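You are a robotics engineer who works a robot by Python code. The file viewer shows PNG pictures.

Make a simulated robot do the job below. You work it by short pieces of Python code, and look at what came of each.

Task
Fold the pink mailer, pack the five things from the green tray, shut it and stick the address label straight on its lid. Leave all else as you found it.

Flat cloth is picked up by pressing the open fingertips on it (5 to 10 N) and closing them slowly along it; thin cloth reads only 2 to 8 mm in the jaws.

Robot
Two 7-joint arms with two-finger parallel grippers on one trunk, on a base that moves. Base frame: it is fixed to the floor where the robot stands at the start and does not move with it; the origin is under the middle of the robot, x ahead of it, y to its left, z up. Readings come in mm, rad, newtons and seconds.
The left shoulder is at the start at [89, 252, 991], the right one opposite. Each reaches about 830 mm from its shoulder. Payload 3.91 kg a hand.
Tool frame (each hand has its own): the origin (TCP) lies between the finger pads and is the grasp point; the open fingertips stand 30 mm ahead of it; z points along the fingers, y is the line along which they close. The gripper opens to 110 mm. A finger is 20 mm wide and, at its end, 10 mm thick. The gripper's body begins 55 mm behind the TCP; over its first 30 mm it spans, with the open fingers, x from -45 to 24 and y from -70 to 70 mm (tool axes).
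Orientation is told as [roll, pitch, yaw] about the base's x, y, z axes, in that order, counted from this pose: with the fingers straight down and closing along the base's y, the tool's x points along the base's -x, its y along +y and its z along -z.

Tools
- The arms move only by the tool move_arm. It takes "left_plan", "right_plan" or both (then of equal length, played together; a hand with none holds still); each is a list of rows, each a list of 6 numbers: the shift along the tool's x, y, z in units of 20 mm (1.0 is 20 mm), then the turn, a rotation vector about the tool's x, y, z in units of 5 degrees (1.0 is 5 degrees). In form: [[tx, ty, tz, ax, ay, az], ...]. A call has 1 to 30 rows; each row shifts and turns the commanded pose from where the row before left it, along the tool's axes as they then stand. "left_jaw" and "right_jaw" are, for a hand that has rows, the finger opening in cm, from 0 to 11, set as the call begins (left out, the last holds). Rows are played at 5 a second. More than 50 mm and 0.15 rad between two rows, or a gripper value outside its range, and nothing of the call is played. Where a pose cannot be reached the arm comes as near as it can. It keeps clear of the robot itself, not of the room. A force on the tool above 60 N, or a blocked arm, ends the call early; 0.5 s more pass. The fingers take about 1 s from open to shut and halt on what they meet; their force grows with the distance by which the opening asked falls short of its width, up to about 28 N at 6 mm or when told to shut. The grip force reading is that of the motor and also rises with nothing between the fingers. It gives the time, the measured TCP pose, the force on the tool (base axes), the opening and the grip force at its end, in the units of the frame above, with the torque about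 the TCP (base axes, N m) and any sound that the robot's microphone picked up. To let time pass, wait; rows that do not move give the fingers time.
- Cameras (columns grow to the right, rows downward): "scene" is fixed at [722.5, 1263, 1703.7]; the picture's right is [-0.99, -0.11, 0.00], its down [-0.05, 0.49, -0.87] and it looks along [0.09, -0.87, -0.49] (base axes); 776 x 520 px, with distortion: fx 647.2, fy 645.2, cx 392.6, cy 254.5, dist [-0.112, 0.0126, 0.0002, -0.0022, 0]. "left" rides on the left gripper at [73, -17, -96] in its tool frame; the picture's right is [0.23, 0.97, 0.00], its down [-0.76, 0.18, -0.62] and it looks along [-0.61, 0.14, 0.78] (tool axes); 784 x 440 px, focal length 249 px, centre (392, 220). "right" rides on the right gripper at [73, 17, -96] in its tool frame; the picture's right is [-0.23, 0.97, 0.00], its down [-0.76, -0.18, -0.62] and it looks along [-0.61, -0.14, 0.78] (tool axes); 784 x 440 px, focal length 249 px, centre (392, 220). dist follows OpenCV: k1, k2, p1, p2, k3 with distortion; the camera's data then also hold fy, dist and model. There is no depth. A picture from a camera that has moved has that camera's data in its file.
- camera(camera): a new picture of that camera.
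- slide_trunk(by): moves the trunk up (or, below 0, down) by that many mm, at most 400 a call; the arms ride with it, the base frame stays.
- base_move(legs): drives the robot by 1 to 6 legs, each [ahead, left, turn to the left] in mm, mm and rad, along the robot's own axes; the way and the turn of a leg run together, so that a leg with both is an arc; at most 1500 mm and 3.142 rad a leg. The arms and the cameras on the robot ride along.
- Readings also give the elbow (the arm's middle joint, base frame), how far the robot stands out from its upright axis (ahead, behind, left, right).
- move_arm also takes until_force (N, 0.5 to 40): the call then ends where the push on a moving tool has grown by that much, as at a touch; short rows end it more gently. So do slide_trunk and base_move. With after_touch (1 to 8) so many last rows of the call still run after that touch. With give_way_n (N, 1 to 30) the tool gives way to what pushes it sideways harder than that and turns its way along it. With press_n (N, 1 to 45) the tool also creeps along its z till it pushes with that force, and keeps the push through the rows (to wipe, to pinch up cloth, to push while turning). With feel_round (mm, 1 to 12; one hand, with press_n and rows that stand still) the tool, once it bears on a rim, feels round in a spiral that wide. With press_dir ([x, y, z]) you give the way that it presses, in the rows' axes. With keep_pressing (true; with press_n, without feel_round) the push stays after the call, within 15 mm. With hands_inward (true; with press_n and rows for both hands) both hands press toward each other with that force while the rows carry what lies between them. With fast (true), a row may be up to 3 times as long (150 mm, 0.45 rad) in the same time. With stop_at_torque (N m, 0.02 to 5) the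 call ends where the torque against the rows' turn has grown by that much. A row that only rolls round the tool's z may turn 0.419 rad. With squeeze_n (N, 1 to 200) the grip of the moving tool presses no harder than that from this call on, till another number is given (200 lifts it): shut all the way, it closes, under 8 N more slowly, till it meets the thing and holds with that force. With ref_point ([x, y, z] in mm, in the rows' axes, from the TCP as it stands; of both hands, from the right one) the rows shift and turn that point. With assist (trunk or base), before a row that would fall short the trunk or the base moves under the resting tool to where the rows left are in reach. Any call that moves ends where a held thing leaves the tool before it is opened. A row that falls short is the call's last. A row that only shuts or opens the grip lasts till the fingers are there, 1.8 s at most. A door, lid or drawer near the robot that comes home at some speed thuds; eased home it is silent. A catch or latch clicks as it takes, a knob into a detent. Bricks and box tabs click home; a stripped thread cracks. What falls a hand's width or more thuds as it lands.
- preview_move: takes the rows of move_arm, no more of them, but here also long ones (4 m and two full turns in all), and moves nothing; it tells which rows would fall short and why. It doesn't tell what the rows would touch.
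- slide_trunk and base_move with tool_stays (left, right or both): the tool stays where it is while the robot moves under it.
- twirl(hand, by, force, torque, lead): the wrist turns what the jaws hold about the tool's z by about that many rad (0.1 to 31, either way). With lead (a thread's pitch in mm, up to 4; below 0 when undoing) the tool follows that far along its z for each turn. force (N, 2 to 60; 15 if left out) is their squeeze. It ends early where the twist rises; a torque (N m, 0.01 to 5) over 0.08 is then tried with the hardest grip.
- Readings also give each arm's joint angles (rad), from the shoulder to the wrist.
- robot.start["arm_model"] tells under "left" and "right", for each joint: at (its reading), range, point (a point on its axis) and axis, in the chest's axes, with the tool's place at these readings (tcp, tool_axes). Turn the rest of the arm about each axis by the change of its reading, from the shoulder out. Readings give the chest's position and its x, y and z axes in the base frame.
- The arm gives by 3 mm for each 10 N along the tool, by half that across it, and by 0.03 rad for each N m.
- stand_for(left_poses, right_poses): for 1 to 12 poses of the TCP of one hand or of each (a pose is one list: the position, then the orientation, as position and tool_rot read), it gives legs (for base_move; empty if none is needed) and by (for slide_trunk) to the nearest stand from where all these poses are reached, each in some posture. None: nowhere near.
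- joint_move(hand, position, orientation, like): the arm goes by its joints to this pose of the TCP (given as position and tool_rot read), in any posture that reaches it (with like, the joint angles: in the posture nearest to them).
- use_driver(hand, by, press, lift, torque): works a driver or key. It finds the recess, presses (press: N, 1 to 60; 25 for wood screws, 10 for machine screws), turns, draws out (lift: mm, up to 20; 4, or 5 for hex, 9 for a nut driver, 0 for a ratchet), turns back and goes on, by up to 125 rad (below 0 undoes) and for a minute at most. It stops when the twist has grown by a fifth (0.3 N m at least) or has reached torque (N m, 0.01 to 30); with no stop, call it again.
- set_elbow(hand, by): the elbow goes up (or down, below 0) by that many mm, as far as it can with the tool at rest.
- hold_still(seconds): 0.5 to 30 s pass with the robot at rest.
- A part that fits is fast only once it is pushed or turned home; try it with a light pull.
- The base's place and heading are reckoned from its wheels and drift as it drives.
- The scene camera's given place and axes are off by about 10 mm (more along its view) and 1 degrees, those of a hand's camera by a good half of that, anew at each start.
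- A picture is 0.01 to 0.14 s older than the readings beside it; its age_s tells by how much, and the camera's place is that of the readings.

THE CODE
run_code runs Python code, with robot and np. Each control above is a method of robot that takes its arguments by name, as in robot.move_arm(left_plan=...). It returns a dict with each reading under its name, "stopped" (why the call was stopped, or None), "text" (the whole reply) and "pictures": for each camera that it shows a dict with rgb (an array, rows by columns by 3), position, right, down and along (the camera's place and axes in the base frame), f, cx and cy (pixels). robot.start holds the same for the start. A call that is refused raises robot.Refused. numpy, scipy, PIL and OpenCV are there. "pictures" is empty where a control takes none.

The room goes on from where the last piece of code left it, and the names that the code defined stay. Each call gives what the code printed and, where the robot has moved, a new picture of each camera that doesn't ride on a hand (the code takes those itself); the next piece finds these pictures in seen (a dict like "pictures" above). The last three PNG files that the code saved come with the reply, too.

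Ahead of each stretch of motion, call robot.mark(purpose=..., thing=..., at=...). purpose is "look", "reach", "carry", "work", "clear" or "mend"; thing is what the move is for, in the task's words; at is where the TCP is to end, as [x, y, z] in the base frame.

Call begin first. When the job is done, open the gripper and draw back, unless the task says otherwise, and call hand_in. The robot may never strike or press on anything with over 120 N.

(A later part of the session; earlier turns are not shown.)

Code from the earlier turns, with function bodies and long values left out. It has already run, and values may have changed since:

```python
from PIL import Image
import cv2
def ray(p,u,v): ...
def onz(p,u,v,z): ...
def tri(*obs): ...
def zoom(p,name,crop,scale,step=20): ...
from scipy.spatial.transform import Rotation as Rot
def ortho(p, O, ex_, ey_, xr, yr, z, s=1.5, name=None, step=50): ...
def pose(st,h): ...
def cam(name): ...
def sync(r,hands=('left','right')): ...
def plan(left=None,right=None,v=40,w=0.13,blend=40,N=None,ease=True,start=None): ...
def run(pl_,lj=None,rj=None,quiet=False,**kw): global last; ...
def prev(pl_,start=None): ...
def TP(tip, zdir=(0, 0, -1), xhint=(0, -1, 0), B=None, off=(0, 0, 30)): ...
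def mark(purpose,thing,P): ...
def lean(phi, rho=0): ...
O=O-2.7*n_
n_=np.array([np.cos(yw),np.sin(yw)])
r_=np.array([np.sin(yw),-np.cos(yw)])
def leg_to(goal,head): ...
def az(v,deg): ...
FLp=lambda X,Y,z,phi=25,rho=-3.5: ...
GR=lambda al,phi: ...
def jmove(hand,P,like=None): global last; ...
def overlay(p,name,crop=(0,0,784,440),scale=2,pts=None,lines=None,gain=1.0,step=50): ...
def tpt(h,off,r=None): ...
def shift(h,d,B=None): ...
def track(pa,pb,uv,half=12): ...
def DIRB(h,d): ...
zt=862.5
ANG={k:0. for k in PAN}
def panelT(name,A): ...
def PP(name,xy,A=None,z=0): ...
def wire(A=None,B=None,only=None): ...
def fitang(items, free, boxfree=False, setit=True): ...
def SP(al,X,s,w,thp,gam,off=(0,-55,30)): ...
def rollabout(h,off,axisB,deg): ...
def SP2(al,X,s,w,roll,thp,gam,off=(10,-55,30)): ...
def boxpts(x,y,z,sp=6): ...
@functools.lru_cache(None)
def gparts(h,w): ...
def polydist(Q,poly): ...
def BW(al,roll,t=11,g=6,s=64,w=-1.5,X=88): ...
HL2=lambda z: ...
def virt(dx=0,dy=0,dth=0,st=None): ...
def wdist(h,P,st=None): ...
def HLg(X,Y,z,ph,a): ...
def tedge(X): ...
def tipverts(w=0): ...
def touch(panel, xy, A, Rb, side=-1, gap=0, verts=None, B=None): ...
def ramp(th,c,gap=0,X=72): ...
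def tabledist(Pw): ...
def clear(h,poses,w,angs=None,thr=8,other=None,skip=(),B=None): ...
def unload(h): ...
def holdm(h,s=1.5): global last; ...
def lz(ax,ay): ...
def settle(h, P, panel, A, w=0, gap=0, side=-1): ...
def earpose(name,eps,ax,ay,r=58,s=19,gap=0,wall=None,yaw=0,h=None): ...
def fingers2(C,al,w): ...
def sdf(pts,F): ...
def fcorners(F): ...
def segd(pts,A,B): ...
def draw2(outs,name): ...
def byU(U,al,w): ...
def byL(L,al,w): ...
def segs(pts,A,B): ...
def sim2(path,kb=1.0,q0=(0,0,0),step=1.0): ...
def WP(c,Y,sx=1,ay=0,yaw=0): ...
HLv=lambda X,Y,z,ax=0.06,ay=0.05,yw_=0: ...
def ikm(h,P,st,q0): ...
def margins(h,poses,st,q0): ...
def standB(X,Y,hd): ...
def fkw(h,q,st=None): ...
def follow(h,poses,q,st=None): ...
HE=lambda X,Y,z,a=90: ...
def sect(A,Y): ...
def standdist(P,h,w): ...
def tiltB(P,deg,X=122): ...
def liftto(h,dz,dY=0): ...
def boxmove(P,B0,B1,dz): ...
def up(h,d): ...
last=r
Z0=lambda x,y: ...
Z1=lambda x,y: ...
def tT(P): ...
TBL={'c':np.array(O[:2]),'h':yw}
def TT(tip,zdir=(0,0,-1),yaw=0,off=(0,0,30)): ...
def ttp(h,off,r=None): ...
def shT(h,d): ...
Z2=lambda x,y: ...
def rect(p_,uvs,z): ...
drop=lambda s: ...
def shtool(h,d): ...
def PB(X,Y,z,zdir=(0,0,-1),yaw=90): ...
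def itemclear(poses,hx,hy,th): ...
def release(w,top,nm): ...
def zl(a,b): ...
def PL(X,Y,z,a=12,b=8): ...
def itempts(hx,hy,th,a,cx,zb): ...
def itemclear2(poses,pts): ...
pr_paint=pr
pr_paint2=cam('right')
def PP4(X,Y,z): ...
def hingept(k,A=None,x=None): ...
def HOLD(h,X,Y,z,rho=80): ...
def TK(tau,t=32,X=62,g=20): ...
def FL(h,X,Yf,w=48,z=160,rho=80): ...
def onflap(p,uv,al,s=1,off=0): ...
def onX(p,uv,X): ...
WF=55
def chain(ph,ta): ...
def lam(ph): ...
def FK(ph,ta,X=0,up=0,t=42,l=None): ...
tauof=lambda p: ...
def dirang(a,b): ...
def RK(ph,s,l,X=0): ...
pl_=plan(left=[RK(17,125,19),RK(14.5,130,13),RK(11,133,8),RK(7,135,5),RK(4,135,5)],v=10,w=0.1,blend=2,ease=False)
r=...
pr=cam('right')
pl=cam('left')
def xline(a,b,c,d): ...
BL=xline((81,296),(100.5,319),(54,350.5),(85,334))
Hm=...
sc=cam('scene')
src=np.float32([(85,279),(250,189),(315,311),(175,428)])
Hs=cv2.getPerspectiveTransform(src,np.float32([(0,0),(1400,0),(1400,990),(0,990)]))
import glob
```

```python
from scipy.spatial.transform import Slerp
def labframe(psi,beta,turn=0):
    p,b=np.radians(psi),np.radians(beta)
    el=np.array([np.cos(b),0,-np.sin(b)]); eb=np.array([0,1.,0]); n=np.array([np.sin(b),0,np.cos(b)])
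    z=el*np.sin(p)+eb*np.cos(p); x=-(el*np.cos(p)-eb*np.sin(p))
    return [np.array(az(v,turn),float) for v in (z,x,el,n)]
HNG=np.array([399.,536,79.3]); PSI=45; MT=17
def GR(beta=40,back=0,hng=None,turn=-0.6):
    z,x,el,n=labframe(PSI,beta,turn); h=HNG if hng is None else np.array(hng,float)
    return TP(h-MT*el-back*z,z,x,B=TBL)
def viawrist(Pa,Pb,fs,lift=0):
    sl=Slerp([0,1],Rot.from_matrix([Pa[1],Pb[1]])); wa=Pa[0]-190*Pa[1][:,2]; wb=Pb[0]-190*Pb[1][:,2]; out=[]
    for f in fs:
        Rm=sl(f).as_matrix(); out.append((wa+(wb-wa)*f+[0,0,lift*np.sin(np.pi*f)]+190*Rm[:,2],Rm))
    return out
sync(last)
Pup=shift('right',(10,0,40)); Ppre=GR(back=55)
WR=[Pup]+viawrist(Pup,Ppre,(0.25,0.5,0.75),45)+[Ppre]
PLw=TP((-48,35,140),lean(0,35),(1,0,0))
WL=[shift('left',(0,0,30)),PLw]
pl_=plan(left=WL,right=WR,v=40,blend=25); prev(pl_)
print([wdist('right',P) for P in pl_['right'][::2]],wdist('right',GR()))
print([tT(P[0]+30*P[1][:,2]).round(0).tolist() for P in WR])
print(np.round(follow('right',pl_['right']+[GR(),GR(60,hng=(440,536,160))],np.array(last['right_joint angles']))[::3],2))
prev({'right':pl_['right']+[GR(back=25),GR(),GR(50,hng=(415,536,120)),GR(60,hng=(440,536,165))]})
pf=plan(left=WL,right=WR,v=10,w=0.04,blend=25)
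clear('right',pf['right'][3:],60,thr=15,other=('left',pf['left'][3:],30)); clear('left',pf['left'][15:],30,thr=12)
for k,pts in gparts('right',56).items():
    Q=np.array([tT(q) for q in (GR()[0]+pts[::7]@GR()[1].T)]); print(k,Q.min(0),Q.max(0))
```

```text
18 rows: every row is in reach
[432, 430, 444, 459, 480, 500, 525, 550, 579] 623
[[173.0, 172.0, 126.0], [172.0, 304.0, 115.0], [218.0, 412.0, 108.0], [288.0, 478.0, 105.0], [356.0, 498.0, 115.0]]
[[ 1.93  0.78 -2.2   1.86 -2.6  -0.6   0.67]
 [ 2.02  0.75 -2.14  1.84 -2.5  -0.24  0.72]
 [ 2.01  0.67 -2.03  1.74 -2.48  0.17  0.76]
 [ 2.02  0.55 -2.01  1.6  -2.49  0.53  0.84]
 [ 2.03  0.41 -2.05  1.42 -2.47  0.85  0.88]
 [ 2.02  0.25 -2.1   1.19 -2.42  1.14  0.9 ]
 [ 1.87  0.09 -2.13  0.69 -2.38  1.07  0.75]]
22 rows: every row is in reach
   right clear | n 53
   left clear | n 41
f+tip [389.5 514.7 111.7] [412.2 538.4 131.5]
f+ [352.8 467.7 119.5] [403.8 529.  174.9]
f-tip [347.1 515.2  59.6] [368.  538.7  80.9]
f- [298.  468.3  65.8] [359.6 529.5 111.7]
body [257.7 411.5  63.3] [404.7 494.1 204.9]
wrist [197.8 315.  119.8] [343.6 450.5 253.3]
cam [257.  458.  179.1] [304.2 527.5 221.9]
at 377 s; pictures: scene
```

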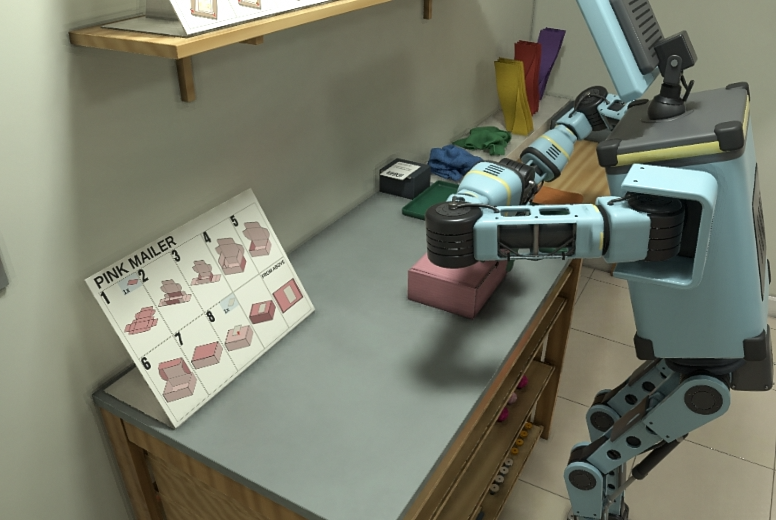

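```python
mark('reach','address label',Ppre)
r=run(pl_,lj=12,rj=56)
sync(r)
pr=cam('right'); pl=cam('left'); sc=cam('scene'); pr_l0=pr
Image.fromarray(pr['rgb']).resize((1568,880),Image.BICUBIC).save('r.png')
overlay(pl,'l.png',(0,0,784,440),1.6,lines=wire(only=['lid','stripL','stripR','front']))
zoom(sc,'s.png',(360,130,540,330),5)
```

```text
t 381.9 stopped: None
  left tip(box) [-47.7  36.4 140. ] err [0.3 1.5 0. ] 0.004 F(box) [ 0.1  0.4 -0.1] T [ 0.04 -0.01  0.02] w 12.5 0.1
  right tip(box) [309.7 307.5 108.4] err [-1.4 -0.  -7.2] 0.028 F(box) [0.5 0.4 0.1] T [ 0.   -0.01  0.01] w 55.8 0.1
  > left joints allow a turn about the tool's z of: [2.269, -4.189]
  > right joints allow a turn about the tool's z of: [2.269, -4.014]
  > stops so far: 1
at 382 s; pictures: scene, r.png, l.png, s.png
```

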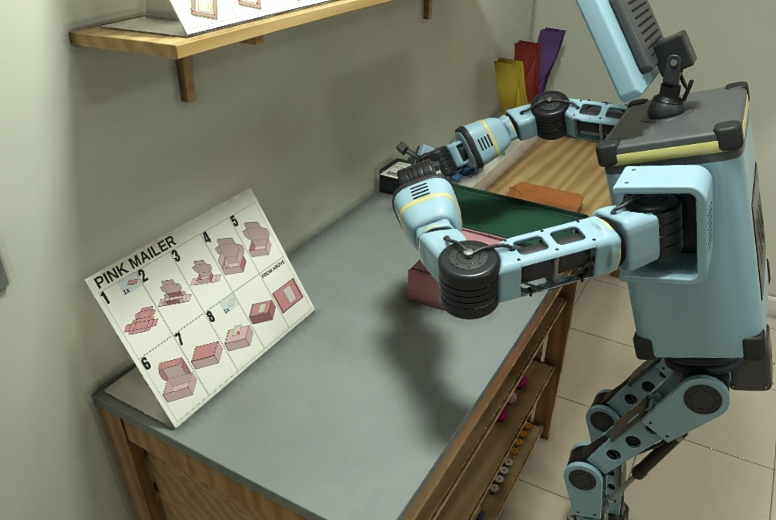

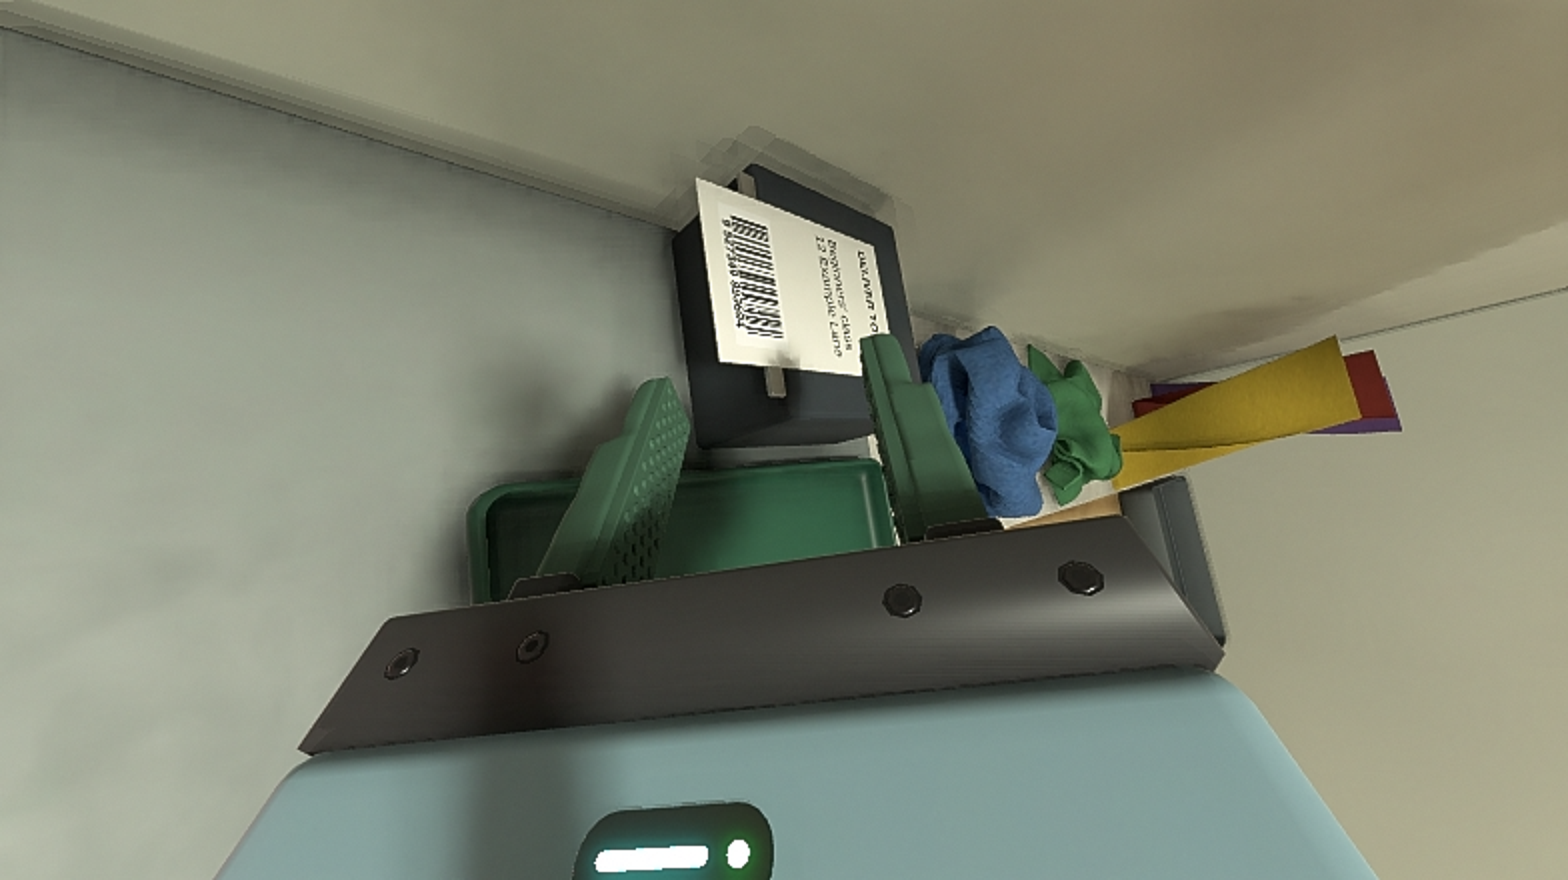

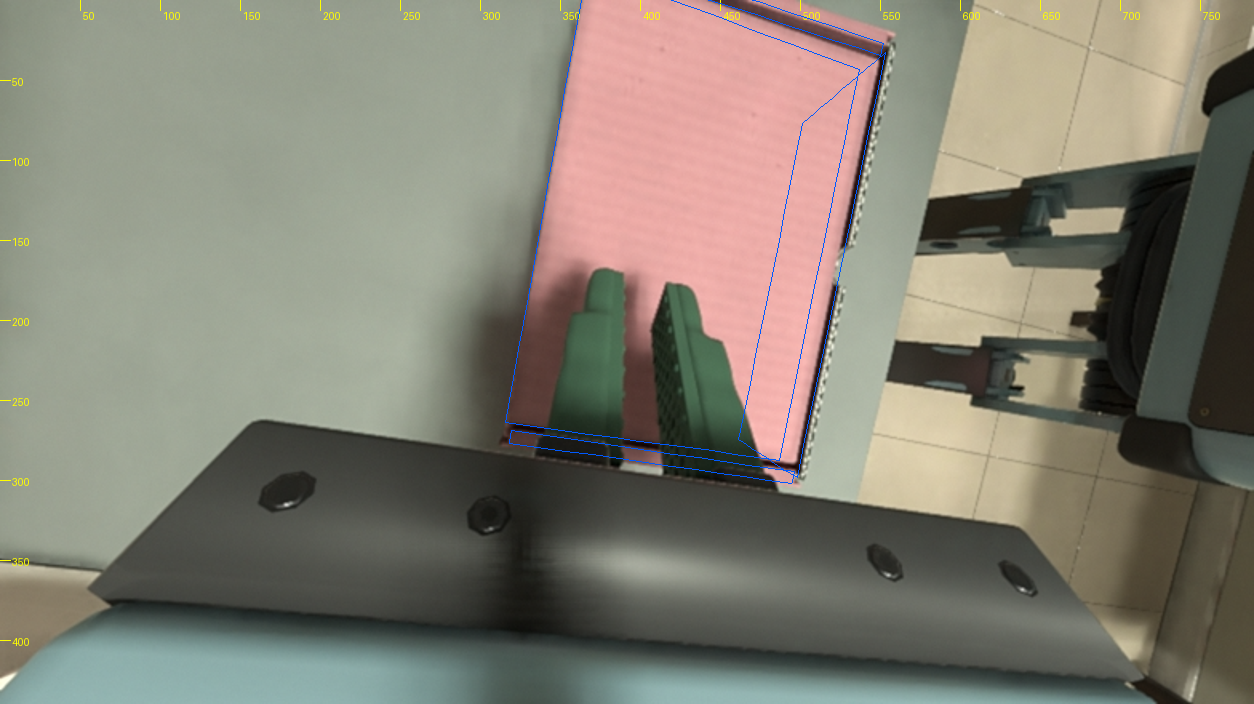

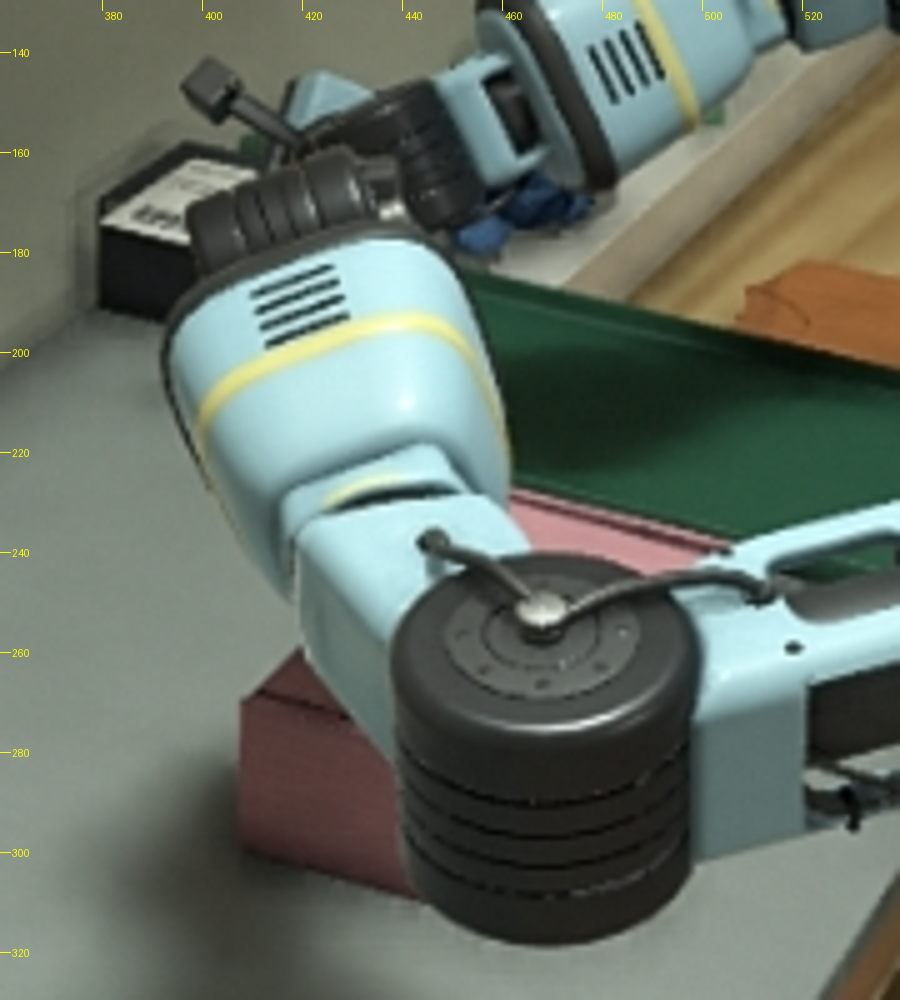

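```python
zoom(pr,'z1.png',(320,70,470,220),7,step=10)
for nm,a_,b_,c_ in [('free near',(223,244.5),(191,299.5),(359.3,180.3)),('free far',(125,256),(82,309.8),(348,89)),('bar near out',(214.3,211.3),(173,265.5),(384,198))]:
    P_,e=tri((pr_paint,*a_),(pr_paint2,*b_),(pr,*c_)); print(nm,tT(P_),np.round(e,1), tT(onz(pr,*c_,zt+78.5)))
print(tT(onz(pr,436,123,zt+79.3)))
ortho(pr,O,r_,n_,(350,520),(470,630),zt+79,s=6,name='o1.png',step=10)
```

```text
free near [363.9 517.8  73.4] [1.4 1.3 0.8] [360.6 516.8  78.5]
free far [365.4 593.2  74.5] [1.2 1.1 0.2] [362.4 589.9  78.5]
bar near out [387.8 505.6  72.6] [1.2 1.1 0.3] [382.1 503.9  78.5]
[471.7 588.1  79.3]
at 382 s; pictures: z1.png, o1.png
```

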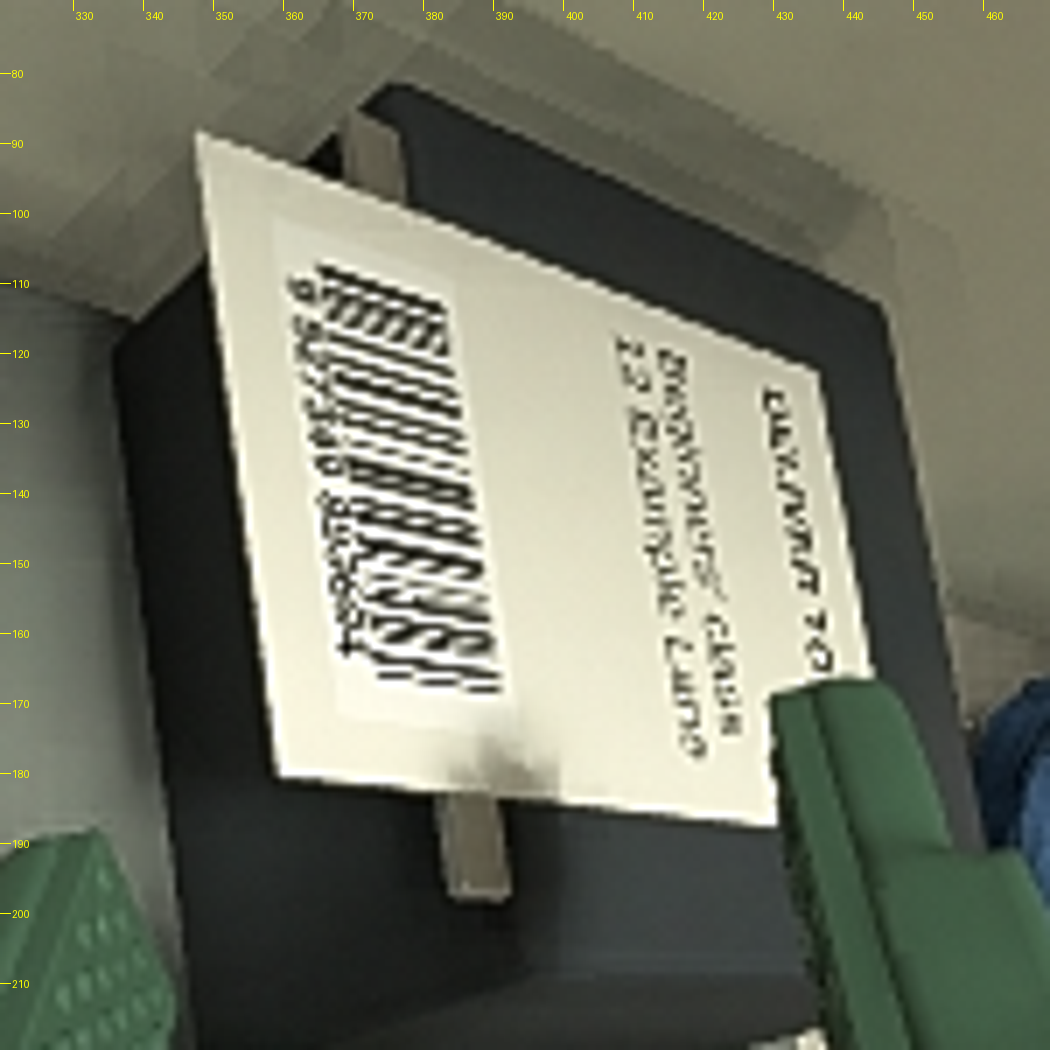

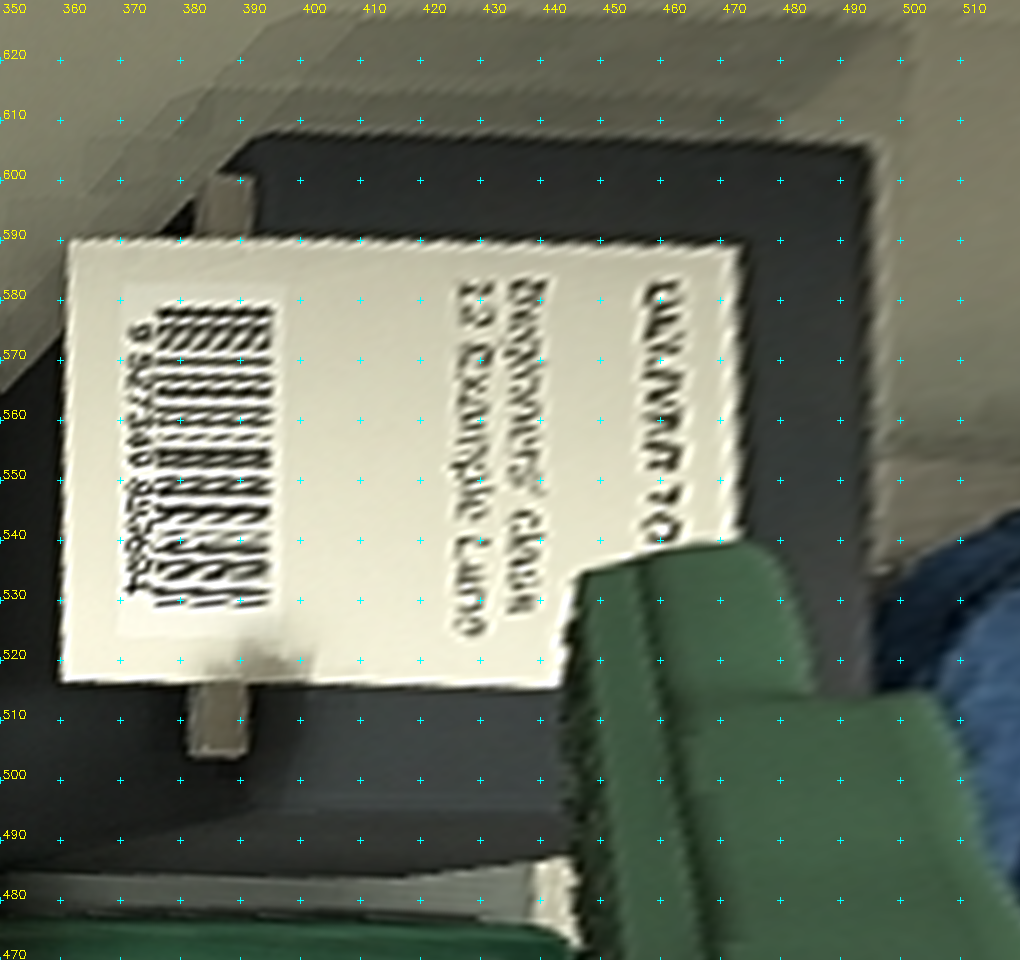

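```python
im=np.clip((np.asarray(pr['rgb'])/255.)**0.5*300,0,255)
zoom(im,'z1.png',(325,70,470,240),6,step=10)
im=np.clip((np.asarray(pr_paint['rgb'])/255.)**0.6*280,0,255)
zoom(im,'z2.png',(160,100,310,260),6,step=10)
```

```text
at 382 s; pictures: z1.png, z2.png
```

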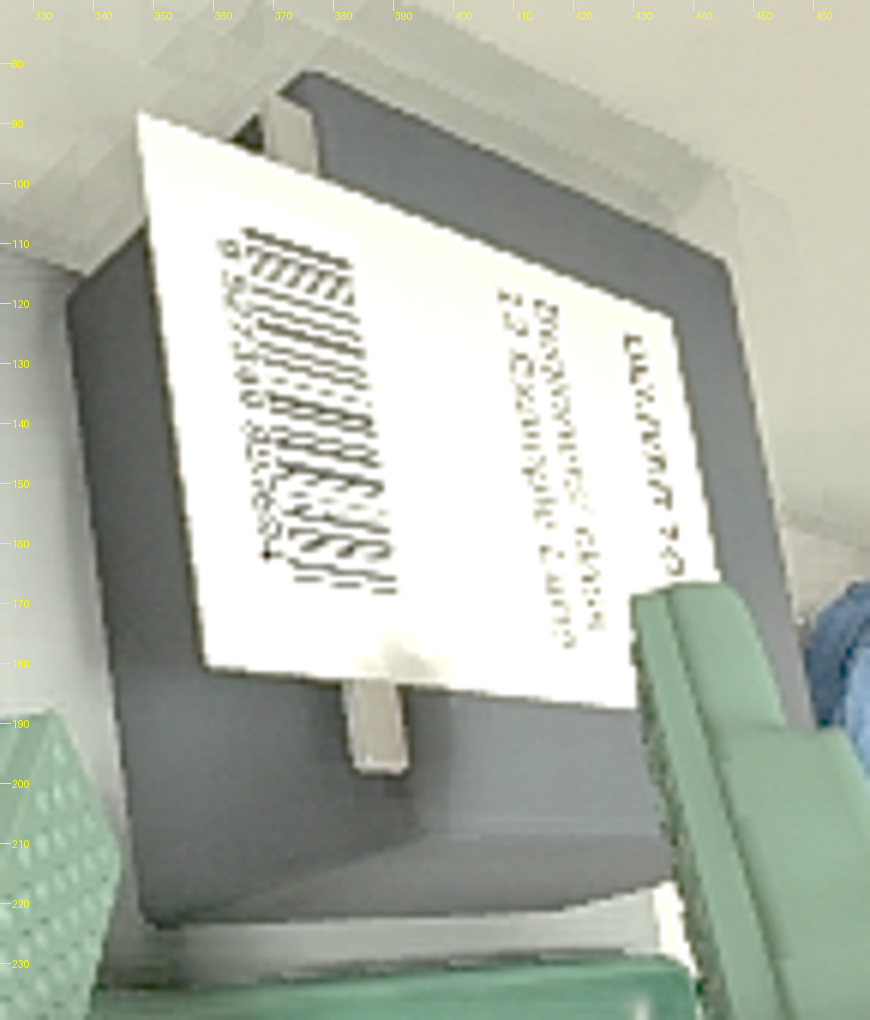

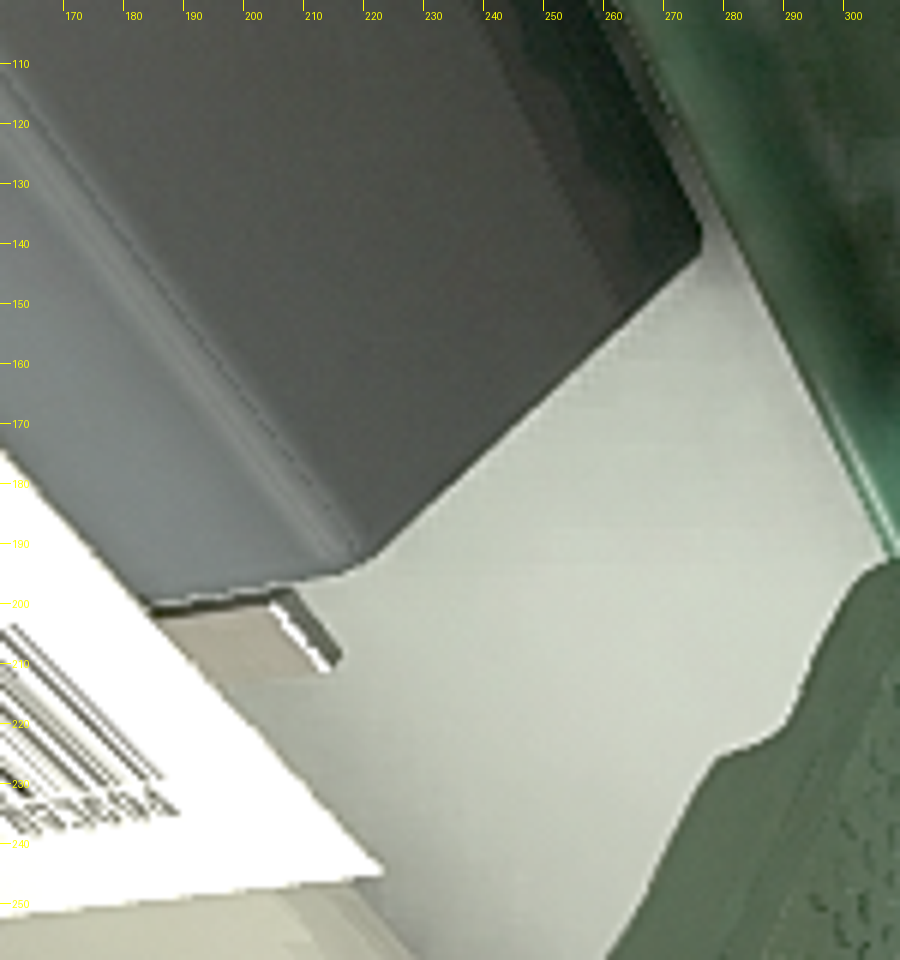

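```python
def vert(p,foot,top,z0=-2):
    F=onz(p,*foot,zt+z0); o,d=ray(p,*top); k=((F-o)[:2]@d[:2])/(d[:2]@d[:2]); return tT(F),tT(o+k*d)
print(vert(pr,(349.5,223),(394,208.5))); print(vert(pr,(335.5,119),(375.5,80.5)))
print(vert(pr_paint,(276.5,141),(219,193.5))); print(vert(pr_paint2,(258.5,166),(177,245)))
for nm,a_,c_ in [('free near',(223,244.5),(358.7,180.3)),('free far',(125,256),(347.6,88.5)),('bar near out',(214.3,211.3),(384,198)),('bar near in',(204.5,200.5),(392,198)),('Lane e',(112,143),(420,177.5))]:
    P_,e=tri((pr_paint,*a_),(pr,*c_)); print(nm,tT(P_),np.round(e,1))
for z in (72,74,76): print(z,[tT(onz(pr,*uv,zt+z)).tolist() for uv in [(358.7,180.3),(347.6,88.5),(436.3,122.7),(430,187.5),(384,198)]])
```

```text
(array([400.4, 497.6,  -2. ]), array([400.4, 497.5,  68.9]))
(array([400.7, 616.2,  -2. ]), array([400.6, 616.2,  70.9]))
(array([397.3, 497.5,  -2. ]), array([397.5, 497.6,  69.3]))
(array([395.5, 498.3,  -2. ]), array([395.5, 498.3,  70.2]))
free near [364.5 518.6  72.1] [0.5 0.5]
free far [365.9 594.6  73.2] [0.2 0.2]
bar near out [388.5 505.9  71.5] [0. 0.]
bar near in [396.4 505.6  72.4] [0.2 0.2]
Lane e [433.5 525.1  75. ] [1.1 1.1]
72 [[365.0, 519.1, 72.0], [367.0, 595.9, 72.0], [483.6, 595.0, 72.0], [451.6, 518.1, 72.0], [388.0, 505.7, 72.0]]
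74 [[363.5, 518.4, 74.0], [365.5, 594.2, 74.0], [480.5, 593.3, 74.0], [448.9, 517.3, 74.0], [386.2, 505.2, 74.0]]
76 [[362.0, 517.6, 76.0], [364.0, 592.4, 76.0], [477.5, 591.5, 76.0], [446.2, 516.6, 76.0], [384.4, 504.6, 76.0]]
at 382 s; pictures: none, as the robot has not moved
```

```python
HNG=np.array([395.,544,74])
G=GR(40); print(wdist('right',G))
W=[GR(40,back=30),G]
pl_=plan(right=W,v=12,blend=10); rr=prev({'right':pl_['right']+[GR(50,hng=(410,544,110)),GR(60,hng=(435,544,160))]})
if 'every row' in rr['text']:
    mark('reach','address label',G)
    r=run(pl_,until_force=4)
    pr=cam('right'); zoom(pr,'z1.png',(290,60,510,260),6,step=10)
    print(ttp('right',(0,0,30)),tT(G[0]+30*G[1][:,2]))
```

```text
632
8 rows: every row is in reach
t 384.7 stopped: None
  left tip(box) [-48.   36.6 139.9] err [-0.3  0.2 -0.1] 0.0 F(box) [ 0.  -0.1  0.1] T [-0.04  0.02  0.02] w 12.5 0.0
  right tip(box) [335.4 354.4  84.8] err [-1.6  0.2 -0.2] 0.002 F(box) [-0.4  0.4  0.9] T [ 0.01  0.02 -0.01] w 55.8 0.2
  > right joints allow a turn about the tool's z of: [2.443, -3.665]
  > stops so far: 1
[380.4 544.4  84.8] [382.  544.1  84.9]
at 385 s; pictures: scene, z1.png
```

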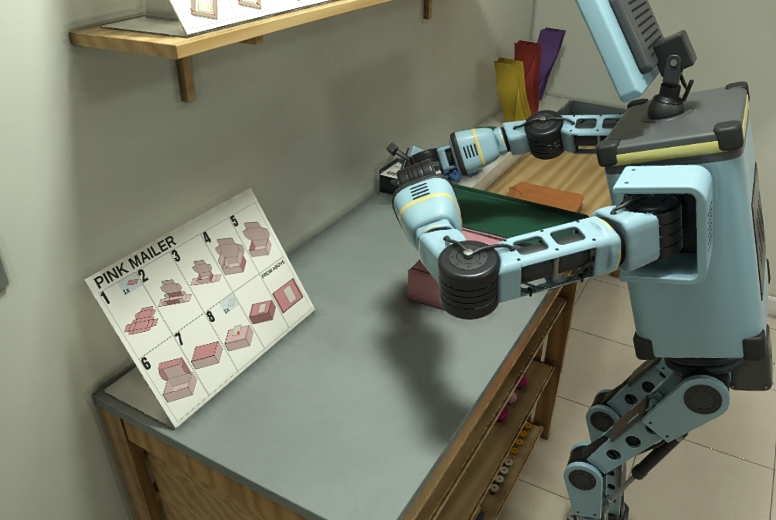

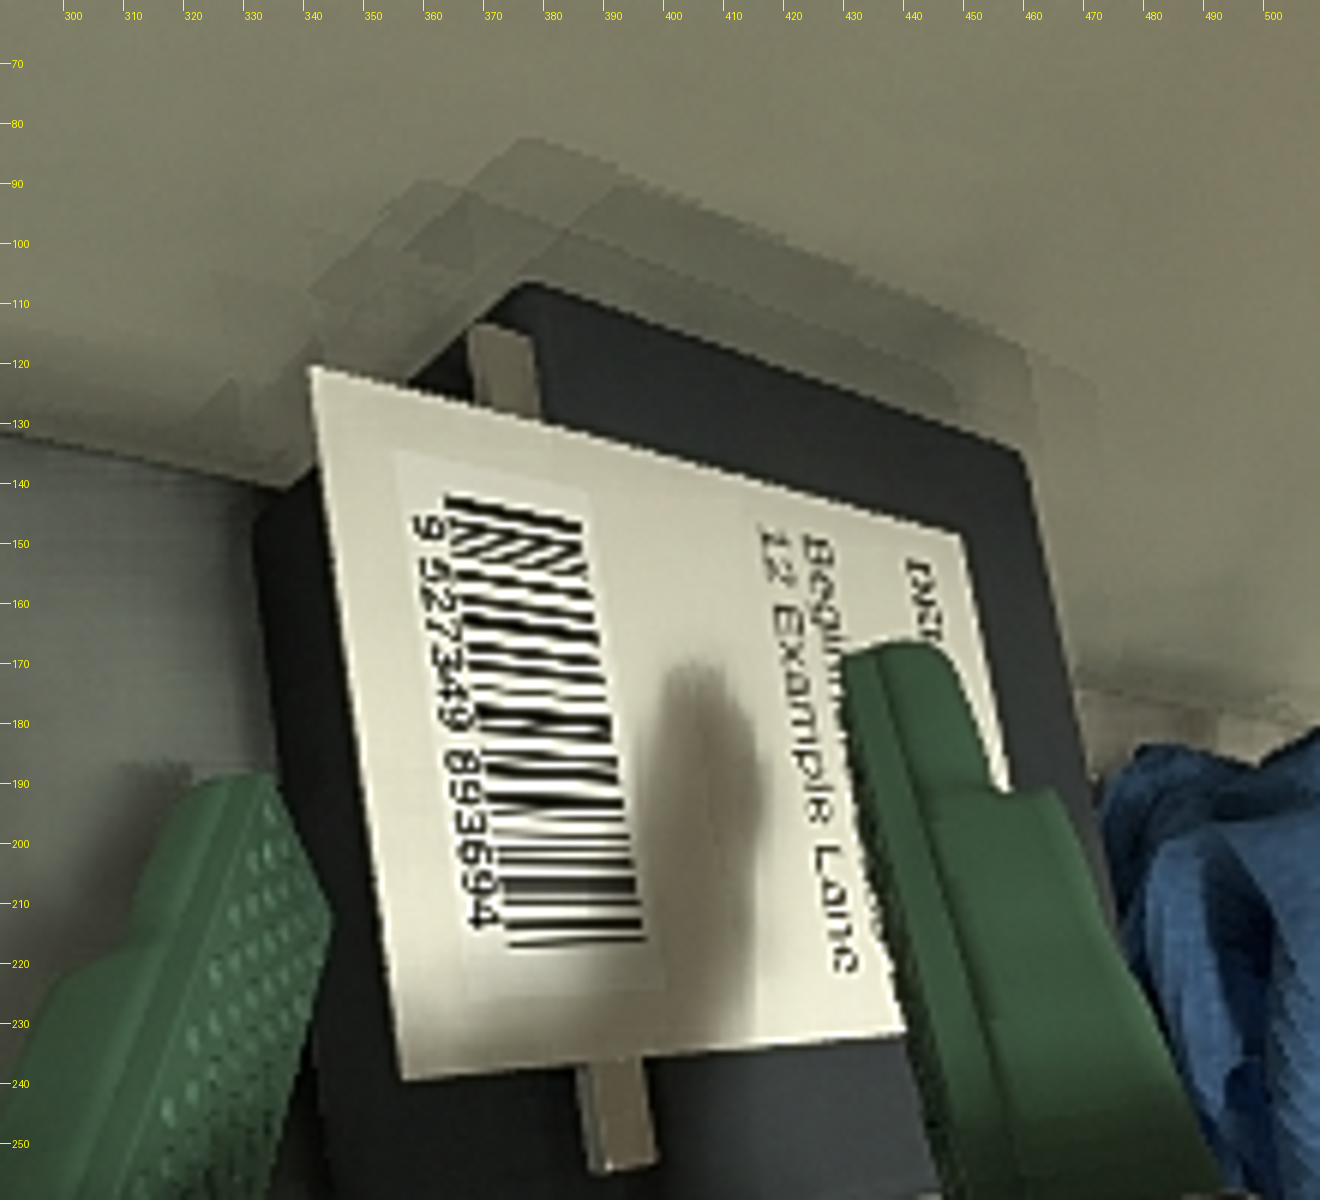

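```python
pr_l1=pr
z_,x_,el_,n2_=labframe(PSI,40,0)
Mt=np.array([[v@x_,v@np.cross(z_,x_),v@z_] for v in (el_,np.array([0,1.,0]),n2_)])   # label axes in tool frame
def intool(P,r=None):
    p_,Rm=pose(r or last,'right'); return Mt@(Rm.T@(P-p_)-[0,0,30])
for nm,a_,b_,c_ in [('free near',(223,244.5),(358.7,180.3),(356,239.3)),('free far',(125,256),(347.6,88.5),(341.3,120.3)),('bar near out',(214.3,211.3),(384,198),(388,254.5))]:
    P_,e=tri((pr_paint,*a_),(pr_l0,*b_),(pr,*c_)); print(nm,tT(P_),np.round(e,1),intool(P_).round(1))
P_=onz(pr,449.5,148.5,zt+74); print(tT(P_),intool(P_).round(1))
```

```text
free near [364.8 518.1  72.5] [0.6 0.9 0.7] [ -3.9 -26.5 -19.2]
free far [366.1 594.4  73.5] [0.4 0.3 0.5] [ -4.   49.9 -18.1]
bar near out [388.6 505.5  71.9] [0.1 0.4 0.4] [ 14.9 -38.8  -4.4]
[482.1 592.9  74. ] [84.6 49.4 56.8]
at 385 s; pictures: none, as the robot has not moved
```

```python
HNG=np.array([395.+3.2*0.766,544,74-3.2*0.643]); G=GR(40)
mark('reach','address label',G)
r=run({'right':[G]*6},rj=0,squeeze_n=200)
pr=cam('right'); zoom(pr,'z1.png',(290,60,510,260),6,step=10)
print(ttp('right',(0,0,30)))
zoom(cam('scene'),'s.png',(360,130,460,210),9)
```

```text
t 386.0 stopped: None
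  left tip(box) [-50.1  35.2 138.8] err [-2.4 -1.3 -1.2] 0.002 F(box) [-0.4 -1.1 -0.8] T [-0.03 -0.01  0.  ] w 12.5 0.0
  right tip(box) [333.4 352.7  91.3] err [-6.1 -1.7  8. ] 0.018 F(box) [-8.  -2.  15.8] T [ 0.12 -0.43  0.01] w 0.4 28.2
  > left_mean force: [-0.19, 0.02, -0.04]
  > right_mean force: [2.27, 7.5, 10.86]
  > right joints allow a turn about the tool's z of: [2.443, -3.665]
  > stops so far: 1
[378.4 542.7  91.3]
at 386 s; pictures: scene, z1.png, s.png
```

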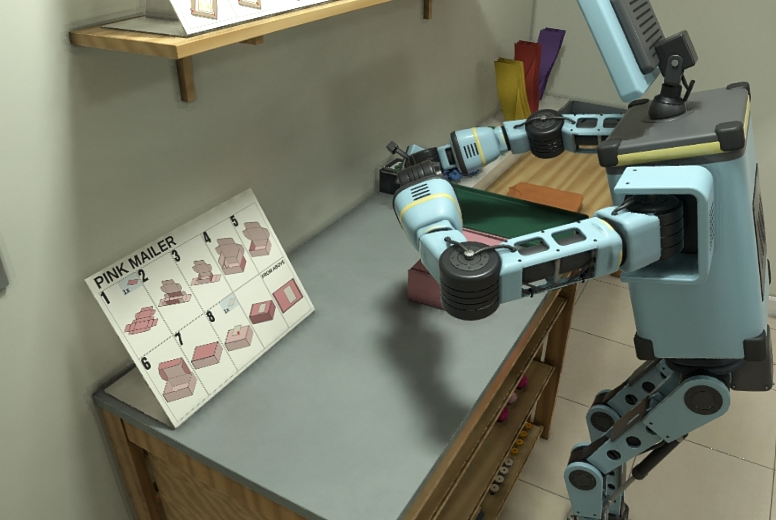

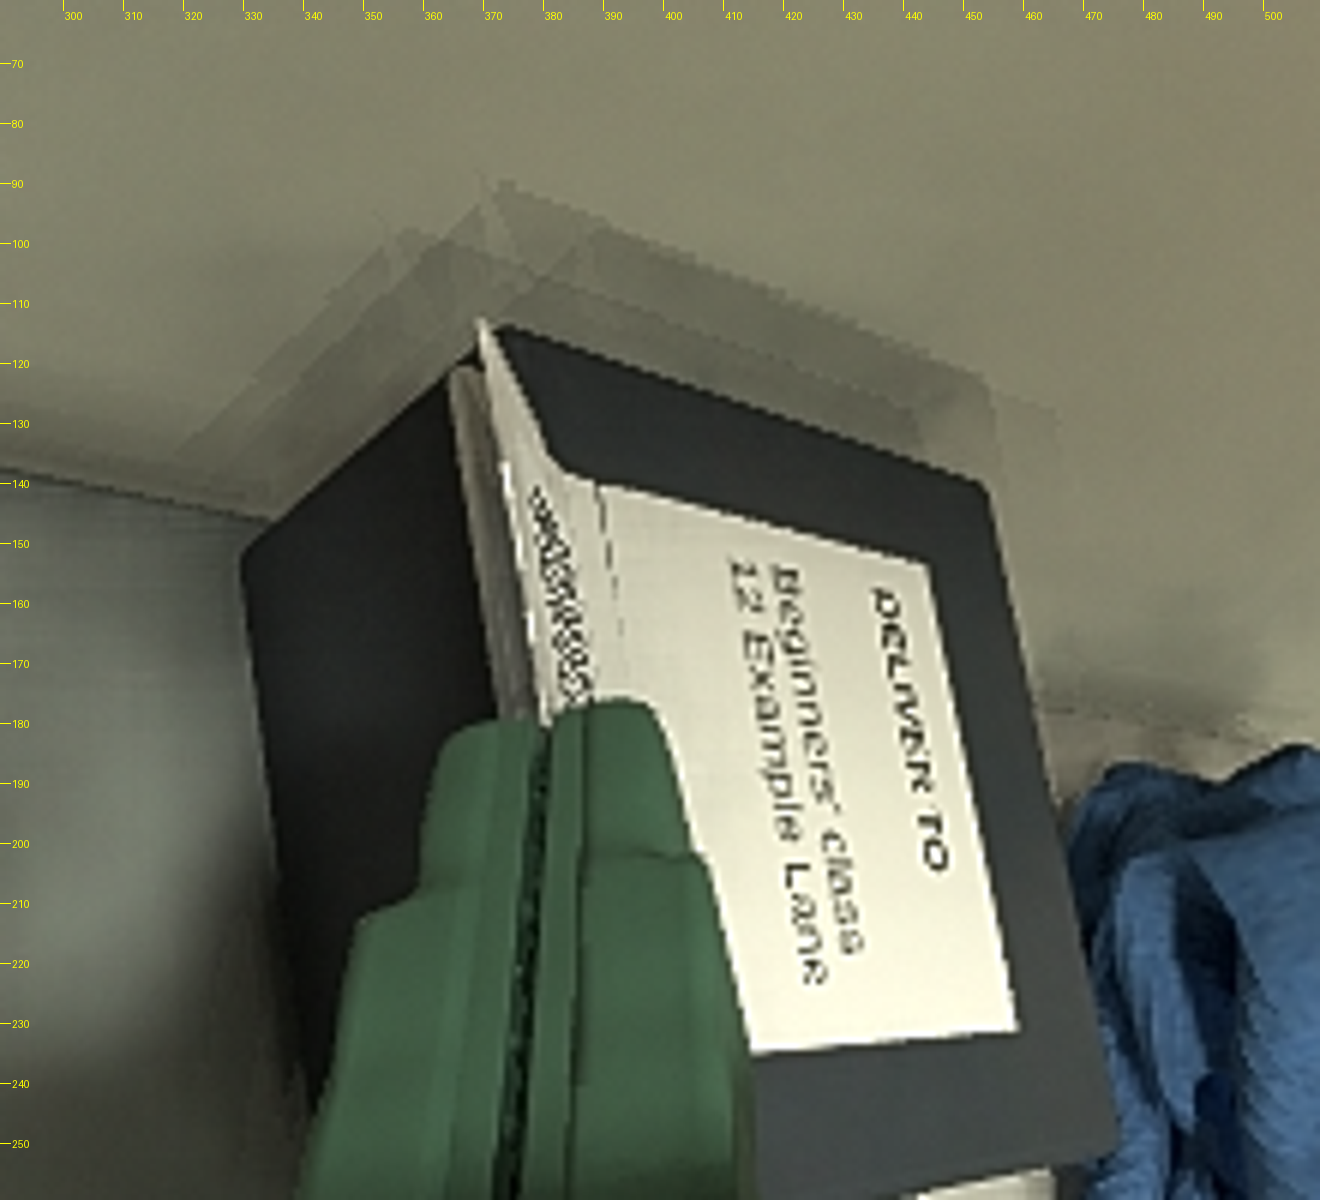

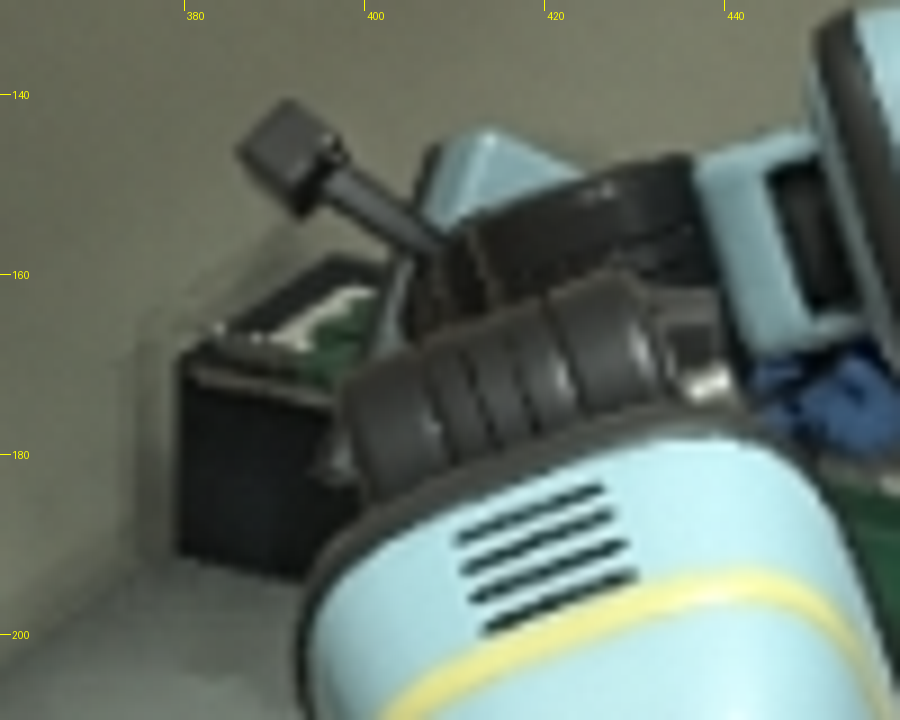

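```python
pr_l2=pr
def onb(p,uv,b):
    o,d=ray(p,*uv); ob=(o[:2]-O)@n_; return o+d*(b-ob)/(d[:2]@n_)
for uv in [(369.3,112.5),(375,123),(381,134.5),(385,138.5),(389,140),(400,142),(444,153.5)]:
    P_=onb(pr,uv,594.2); print(uv,tT(P_),intool(P_).round(1))
print('foot',tT(onz(pr,329.3,151.5,zt-2)),'before',tT(onz(pr_l1,331.3,146,zt-2)))
print('far end',tT(onz(pr,444,153.5,zt+74)),tT(onz(pr,459,231,zt+74)))
```

```text
(369.3, 112.5) [375.8 594.2  96.3] [-5.  51.6  1.4]
(375, 123) [386.8 594.2  87.8] [ 8.9 51.5  1.8]
(381, 134.5) [401.  594.2  76.7] [26.9 51.5  2.2]
(385, 138.5) [408.2 594.2  72.9] [34.9 51.5  3.8]
(389, 140) [413.  594.2  72.1] [39.1 51.5  6.3]
(400, 142) [424.4 594.2  73. ] [47.4 51.6 14.1]
(444, 153.5) [487.  594.2  71.3] [96.8 52.1 52.5]
foot [401.8 614.7  -2. ] before [401.1 615.4  -2. ]
far end [482.8 592.4  74. ] [481.5 515.4  74. ]
at 386 s; pictures: none, as the robot has not moved
```

```python
def LT(a,z,beta,b=543.5):
    zz,xx,el,n=labframe(PSI,beta,-0.6); return TP((a,b,z),zz,xx,B=TBL)
mark('work','address label (peel it off)',LT(420,178,55))
r=run({'right':[LT(381,90,40),LT(380.5,97,41),LT(382,101,43)]})
pr_l3=cam('right')
pl_=plan(right=[LT(392,117,52),LT(405,140,55),LT(420,168,55),LT(422,182,55)],v=5,w=0.05,blend=8,ease=False)
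if abs(r['right_contact_force'][2])<10:
    r=run(pl_,until_force=10)
pr=cam('right'); pr_l4=pr
zoom(pr_l3,'z1.png',(290,60,510,260),4,step=20); zoom(pr,'z2.png',(250,60,550,330),4,step=20)
print(ttp('right',(0,0,30)))
zoom(cam('scene'),'s.png',(360,110,460,210),8)
```

```text
t 387.1 stopped: None
  left tip(box) [-48.   35.4 139.6] err [-0.3 -1.1 -0.4] 0.002 F(box) [ 0.1 -0.8 -0.2] T [0.01 0.03 0.01] w 12.5 0.0
  right tip(box) [337.  351.9 102.9] err [ 0.1 -1.7  1.8] 0.005 F(box) [ 0.6 -0.1  0. ] T [-0.03 -0.    0.  ] w 0.3 28.0
  > right joints allow a turn about the tool's z of: [2.443, -3.84]
  > stops so far: 1
t 391.6 stopped: None
  left tip(box) [-48.1  35.3 139.2] err [-0.4 -1.1 -0.8] 0.0 F(box) [-0.  -0.7  0.2] T [-0.01 -0.03  0.03] w 12.5 0.1
  right tip(box) [377.  353.3 184. ] err [-0.1 -0.3  1.8] 0.009 F(box) [1.2 0.3 0.6] T [ 0.01 -0.03  0.05] w 0.3 27.8
  > right joints allow a turn about the tool's z of: [2.618, -3.665]
  > stops so far: 1
[422.  543.3 184. ]
at 392 s; pictures: scene, z1.png, z2.png, s.png
```

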